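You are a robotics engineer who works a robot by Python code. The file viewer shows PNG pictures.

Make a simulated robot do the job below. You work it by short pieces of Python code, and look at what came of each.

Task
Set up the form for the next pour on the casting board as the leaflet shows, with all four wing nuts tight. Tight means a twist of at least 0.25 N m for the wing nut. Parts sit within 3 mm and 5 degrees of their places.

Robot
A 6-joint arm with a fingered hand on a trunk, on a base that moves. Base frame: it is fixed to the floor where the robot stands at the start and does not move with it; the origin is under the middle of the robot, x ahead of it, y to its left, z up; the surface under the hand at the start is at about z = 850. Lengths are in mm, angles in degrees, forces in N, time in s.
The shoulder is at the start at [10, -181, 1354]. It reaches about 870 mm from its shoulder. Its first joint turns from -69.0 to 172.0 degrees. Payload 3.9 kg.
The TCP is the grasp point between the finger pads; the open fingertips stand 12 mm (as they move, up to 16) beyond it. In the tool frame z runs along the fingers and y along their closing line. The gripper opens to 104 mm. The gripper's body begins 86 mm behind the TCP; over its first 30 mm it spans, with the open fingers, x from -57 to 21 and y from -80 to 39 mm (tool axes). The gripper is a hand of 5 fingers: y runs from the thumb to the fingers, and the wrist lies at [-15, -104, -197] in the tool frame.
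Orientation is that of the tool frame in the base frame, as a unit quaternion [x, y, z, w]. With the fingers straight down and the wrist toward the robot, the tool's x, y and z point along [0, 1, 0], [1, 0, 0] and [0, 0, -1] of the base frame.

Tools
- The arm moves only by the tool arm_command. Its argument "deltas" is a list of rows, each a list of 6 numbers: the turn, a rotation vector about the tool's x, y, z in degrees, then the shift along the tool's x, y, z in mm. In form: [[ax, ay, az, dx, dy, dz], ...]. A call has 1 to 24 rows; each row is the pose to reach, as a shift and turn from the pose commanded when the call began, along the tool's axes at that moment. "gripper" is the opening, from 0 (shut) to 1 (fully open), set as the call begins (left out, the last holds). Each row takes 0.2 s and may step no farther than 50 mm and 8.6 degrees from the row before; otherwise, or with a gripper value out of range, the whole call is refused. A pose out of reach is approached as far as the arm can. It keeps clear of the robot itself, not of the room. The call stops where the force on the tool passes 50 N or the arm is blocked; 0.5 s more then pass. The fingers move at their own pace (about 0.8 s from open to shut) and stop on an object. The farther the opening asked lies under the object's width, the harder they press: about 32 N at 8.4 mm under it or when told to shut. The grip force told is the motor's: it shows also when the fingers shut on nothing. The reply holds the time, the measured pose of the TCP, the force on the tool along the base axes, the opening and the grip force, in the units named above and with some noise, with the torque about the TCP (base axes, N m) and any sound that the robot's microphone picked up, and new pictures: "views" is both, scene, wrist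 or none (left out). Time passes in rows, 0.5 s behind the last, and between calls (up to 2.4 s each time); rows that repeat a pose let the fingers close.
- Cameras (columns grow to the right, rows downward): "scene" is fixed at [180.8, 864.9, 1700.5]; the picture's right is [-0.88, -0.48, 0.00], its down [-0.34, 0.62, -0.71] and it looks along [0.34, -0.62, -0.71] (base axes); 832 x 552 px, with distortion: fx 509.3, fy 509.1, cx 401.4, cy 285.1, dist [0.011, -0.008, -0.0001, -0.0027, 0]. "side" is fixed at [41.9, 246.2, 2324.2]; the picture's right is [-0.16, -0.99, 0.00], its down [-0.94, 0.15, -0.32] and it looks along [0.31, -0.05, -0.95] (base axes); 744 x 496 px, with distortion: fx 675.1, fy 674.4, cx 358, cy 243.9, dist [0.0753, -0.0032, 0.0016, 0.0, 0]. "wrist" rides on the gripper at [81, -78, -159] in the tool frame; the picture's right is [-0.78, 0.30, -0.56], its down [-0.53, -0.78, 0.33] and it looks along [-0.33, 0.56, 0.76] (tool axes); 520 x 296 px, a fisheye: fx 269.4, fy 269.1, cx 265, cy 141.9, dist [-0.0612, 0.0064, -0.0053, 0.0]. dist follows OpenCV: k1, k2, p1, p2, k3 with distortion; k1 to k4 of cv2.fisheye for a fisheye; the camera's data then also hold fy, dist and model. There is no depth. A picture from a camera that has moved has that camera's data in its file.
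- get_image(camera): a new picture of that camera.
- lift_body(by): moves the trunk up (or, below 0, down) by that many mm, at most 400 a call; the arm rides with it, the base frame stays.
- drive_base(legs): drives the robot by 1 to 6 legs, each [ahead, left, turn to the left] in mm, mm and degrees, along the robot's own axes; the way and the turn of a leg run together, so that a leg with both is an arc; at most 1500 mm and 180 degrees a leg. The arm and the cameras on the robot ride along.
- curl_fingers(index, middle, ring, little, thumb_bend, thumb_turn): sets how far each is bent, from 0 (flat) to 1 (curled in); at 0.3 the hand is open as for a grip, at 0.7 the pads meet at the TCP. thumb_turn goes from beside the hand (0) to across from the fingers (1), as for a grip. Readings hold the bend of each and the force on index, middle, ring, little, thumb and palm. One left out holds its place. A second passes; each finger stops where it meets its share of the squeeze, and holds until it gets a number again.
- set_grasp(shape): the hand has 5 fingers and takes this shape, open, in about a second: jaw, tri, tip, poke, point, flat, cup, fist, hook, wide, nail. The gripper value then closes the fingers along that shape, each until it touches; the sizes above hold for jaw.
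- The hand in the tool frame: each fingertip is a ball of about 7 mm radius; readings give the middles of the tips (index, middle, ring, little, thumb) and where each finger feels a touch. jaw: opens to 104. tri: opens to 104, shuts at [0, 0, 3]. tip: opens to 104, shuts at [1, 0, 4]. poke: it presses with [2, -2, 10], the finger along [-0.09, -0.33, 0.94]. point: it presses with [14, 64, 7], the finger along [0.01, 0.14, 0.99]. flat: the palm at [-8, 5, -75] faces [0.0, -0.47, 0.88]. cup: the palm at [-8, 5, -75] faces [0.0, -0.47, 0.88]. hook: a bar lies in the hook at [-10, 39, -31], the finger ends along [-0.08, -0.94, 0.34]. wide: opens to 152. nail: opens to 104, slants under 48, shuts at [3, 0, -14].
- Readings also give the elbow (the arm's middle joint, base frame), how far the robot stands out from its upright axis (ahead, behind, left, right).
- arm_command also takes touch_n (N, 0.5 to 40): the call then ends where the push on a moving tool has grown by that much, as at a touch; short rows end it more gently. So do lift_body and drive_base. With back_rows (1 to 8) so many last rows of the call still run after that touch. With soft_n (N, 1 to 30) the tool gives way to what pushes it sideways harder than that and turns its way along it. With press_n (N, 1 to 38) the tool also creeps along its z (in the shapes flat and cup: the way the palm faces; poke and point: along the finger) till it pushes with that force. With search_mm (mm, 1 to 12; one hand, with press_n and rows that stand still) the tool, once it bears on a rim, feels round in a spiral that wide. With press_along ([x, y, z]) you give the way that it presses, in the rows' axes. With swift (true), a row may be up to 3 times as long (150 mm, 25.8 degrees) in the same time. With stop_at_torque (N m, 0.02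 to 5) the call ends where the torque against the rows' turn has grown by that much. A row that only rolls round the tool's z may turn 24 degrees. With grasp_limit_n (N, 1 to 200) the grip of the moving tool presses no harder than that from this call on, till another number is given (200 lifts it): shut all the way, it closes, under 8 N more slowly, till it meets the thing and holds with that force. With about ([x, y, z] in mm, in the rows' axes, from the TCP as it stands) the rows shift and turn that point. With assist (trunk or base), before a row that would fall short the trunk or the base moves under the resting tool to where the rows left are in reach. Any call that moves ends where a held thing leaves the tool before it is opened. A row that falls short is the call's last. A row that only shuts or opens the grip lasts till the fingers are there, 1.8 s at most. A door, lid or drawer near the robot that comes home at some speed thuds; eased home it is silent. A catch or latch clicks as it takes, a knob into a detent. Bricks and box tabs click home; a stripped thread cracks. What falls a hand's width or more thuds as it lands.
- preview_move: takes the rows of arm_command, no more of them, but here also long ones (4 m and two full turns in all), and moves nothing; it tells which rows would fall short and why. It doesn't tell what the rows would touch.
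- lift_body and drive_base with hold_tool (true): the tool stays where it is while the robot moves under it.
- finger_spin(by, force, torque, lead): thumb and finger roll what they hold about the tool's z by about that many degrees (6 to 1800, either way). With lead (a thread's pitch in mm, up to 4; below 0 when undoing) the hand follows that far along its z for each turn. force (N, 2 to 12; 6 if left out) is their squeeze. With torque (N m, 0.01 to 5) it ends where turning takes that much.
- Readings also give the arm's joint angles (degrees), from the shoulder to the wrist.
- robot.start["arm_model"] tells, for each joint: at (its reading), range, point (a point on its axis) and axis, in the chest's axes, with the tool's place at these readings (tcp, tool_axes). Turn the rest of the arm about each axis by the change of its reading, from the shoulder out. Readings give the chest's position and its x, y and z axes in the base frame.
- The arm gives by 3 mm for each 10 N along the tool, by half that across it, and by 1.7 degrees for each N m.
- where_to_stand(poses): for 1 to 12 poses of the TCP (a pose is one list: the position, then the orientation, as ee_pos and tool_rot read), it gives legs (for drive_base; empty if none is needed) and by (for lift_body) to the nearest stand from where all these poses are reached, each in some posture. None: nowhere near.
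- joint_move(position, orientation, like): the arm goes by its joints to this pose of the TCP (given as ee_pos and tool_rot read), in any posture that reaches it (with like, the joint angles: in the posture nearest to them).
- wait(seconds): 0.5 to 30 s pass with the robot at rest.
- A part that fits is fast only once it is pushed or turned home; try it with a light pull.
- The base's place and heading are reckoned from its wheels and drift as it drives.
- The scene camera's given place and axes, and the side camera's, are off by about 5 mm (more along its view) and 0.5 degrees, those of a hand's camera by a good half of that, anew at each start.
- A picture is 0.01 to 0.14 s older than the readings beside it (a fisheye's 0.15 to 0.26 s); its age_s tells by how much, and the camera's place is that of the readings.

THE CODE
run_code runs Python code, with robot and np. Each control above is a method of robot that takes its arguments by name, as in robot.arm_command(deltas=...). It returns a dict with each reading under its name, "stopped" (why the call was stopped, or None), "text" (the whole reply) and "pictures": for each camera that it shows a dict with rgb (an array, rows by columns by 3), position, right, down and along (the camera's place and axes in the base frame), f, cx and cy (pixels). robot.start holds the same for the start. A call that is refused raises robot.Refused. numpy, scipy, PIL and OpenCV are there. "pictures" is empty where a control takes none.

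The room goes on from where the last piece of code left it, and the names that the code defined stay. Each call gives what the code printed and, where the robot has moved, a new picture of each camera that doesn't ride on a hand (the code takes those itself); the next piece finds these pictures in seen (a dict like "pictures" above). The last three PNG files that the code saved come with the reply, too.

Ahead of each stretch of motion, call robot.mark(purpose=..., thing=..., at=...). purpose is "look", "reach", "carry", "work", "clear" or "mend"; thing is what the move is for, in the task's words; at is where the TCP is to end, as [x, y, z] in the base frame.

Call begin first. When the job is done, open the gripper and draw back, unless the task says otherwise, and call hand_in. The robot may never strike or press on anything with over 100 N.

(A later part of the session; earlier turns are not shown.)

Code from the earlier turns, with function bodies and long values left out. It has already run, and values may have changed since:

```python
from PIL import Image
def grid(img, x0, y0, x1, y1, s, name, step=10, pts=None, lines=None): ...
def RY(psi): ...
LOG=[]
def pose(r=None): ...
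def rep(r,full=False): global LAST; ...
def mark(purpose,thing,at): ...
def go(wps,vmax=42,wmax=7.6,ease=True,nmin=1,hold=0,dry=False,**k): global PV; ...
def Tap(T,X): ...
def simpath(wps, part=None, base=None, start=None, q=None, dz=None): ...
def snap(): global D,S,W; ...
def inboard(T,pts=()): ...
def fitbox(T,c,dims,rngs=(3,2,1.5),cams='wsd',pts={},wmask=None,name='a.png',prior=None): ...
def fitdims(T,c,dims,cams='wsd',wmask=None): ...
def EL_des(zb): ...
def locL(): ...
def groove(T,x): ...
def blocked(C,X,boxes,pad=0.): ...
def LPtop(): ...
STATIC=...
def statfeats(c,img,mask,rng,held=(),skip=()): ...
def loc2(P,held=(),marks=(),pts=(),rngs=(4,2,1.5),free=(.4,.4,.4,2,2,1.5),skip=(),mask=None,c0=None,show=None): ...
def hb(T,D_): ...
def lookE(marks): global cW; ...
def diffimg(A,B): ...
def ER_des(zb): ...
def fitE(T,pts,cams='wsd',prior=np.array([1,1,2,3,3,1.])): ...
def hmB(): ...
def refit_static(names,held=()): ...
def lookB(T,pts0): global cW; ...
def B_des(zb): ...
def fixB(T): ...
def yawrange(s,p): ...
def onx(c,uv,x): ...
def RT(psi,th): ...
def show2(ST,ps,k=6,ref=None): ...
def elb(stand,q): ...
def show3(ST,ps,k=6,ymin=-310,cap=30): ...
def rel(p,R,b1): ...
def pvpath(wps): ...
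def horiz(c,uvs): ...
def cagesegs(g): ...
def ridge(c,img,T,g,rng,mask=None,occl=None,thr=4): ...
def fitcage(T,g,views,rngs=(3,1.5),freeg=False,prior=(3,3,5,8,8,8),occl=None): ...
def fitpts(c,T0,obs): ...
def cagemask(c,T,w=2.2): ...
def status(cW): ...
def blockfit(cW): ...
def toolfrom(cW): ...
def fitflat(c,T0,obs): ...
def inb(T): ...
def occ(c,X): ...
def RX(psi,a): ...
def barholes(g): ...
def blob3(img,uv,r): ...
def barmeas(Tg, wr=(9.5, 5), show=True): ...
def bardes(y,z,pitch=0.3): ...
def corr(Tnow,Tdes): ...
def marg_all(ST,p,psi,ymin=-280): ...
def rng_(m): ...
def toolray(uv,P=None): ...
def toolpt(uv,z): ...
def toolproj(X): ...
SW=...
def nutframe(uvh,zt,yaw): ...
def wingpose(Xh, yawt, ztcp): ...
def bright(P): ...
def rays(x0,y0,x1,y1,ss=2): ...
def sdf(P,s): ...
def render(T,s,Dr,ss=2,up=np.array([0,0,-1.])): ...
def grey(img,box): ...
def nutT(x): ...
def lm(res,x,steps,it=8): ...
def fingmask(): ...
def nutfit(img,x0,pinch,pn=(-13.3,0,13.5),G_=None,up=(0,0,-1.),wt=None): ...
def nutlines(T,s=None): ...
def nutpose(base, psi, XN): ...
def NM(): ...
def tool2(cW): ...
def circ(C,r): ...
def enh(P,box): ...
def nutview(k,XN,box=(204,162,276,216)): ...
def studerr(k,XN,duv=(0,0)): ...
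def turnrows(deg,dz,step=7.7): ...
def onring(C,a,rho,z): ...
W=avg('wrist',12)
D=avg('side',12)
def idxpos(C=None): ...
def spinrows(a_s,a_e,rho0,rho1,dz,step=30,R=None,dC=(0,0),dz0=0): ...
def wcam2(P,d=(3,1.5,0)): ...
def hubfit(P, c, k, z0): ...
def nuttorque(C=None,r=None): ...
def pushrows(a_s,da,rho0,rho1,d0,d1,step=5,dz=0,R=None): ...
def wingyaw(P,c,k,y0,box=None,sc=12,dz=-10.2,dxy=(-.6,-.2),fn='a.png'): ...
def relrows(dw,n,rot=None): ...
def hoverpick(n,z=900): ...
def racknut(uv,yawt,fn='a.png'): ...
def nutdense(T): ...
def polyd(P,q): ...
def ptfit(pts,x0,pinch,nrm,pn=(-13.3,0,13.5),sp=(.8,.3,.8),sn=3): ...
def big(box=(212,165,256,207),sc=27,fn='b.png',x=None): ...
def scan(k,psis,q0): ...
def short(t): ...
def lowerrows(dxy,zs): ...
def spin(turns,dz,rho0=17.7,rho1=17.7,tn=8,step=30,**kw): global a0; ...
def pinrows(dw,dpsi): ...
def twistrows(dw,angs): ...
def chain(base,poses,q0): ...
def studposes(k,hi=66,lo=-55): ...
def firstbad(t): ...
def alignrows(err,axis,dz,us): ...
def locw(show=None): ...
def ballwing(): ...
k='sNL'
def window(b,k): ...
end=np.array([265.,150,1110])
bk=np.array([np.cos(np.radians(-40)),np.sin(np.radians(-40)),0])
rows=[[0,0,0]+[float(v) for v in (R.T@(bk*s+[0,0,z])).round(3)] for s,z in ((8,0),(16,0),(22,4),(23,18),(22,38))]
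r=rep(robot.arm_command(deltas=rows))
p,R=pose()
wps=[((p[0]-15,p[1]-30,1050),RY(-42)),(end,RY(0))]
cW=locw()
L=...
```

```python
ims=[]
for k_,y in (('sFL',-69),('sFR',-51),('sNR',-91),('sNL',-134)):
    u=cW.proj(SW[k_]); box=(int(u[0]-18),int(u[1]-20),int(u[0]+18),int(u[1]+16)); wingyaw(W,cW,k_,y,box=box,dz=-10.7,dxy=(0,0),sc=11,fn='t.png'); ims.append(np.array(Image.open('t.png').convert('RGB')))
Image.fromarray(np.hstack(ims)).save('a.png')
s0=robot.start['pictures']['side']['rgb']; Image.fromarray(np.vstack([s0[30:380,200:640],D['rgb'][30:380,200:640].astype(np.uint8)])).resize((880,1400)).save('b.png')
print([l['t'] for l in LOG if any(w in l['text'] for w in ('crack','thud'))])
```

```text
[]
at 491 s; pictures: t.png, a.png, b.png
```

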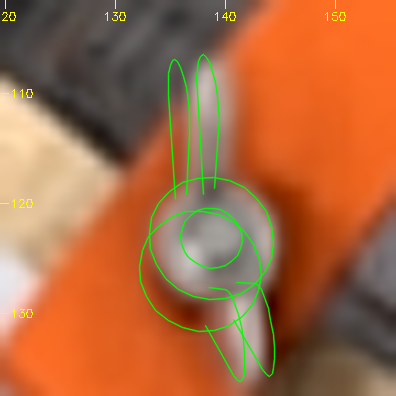

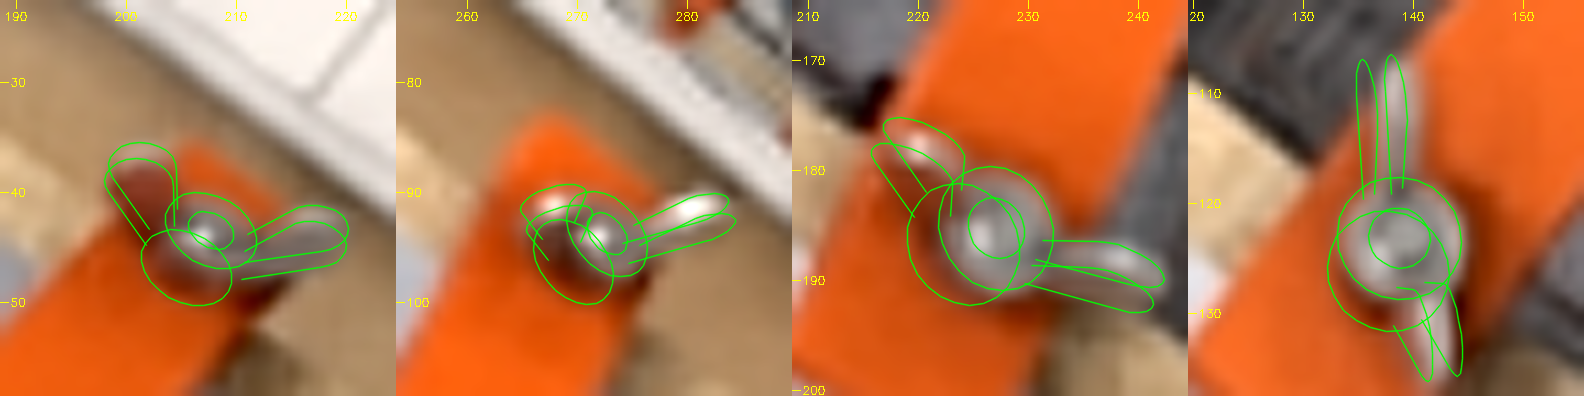

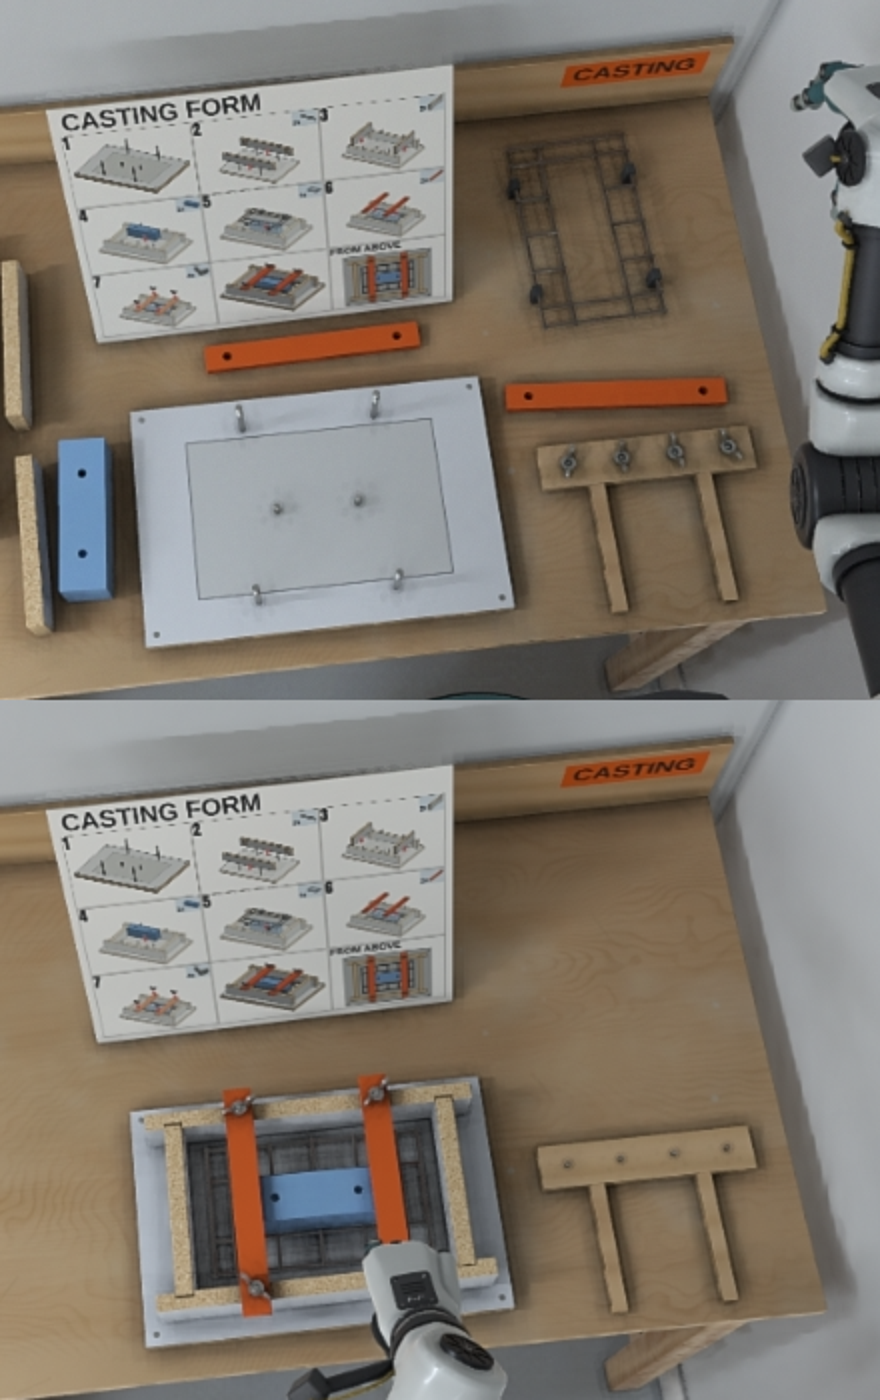

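Request:
hand_in()

```text
Handed in.
```

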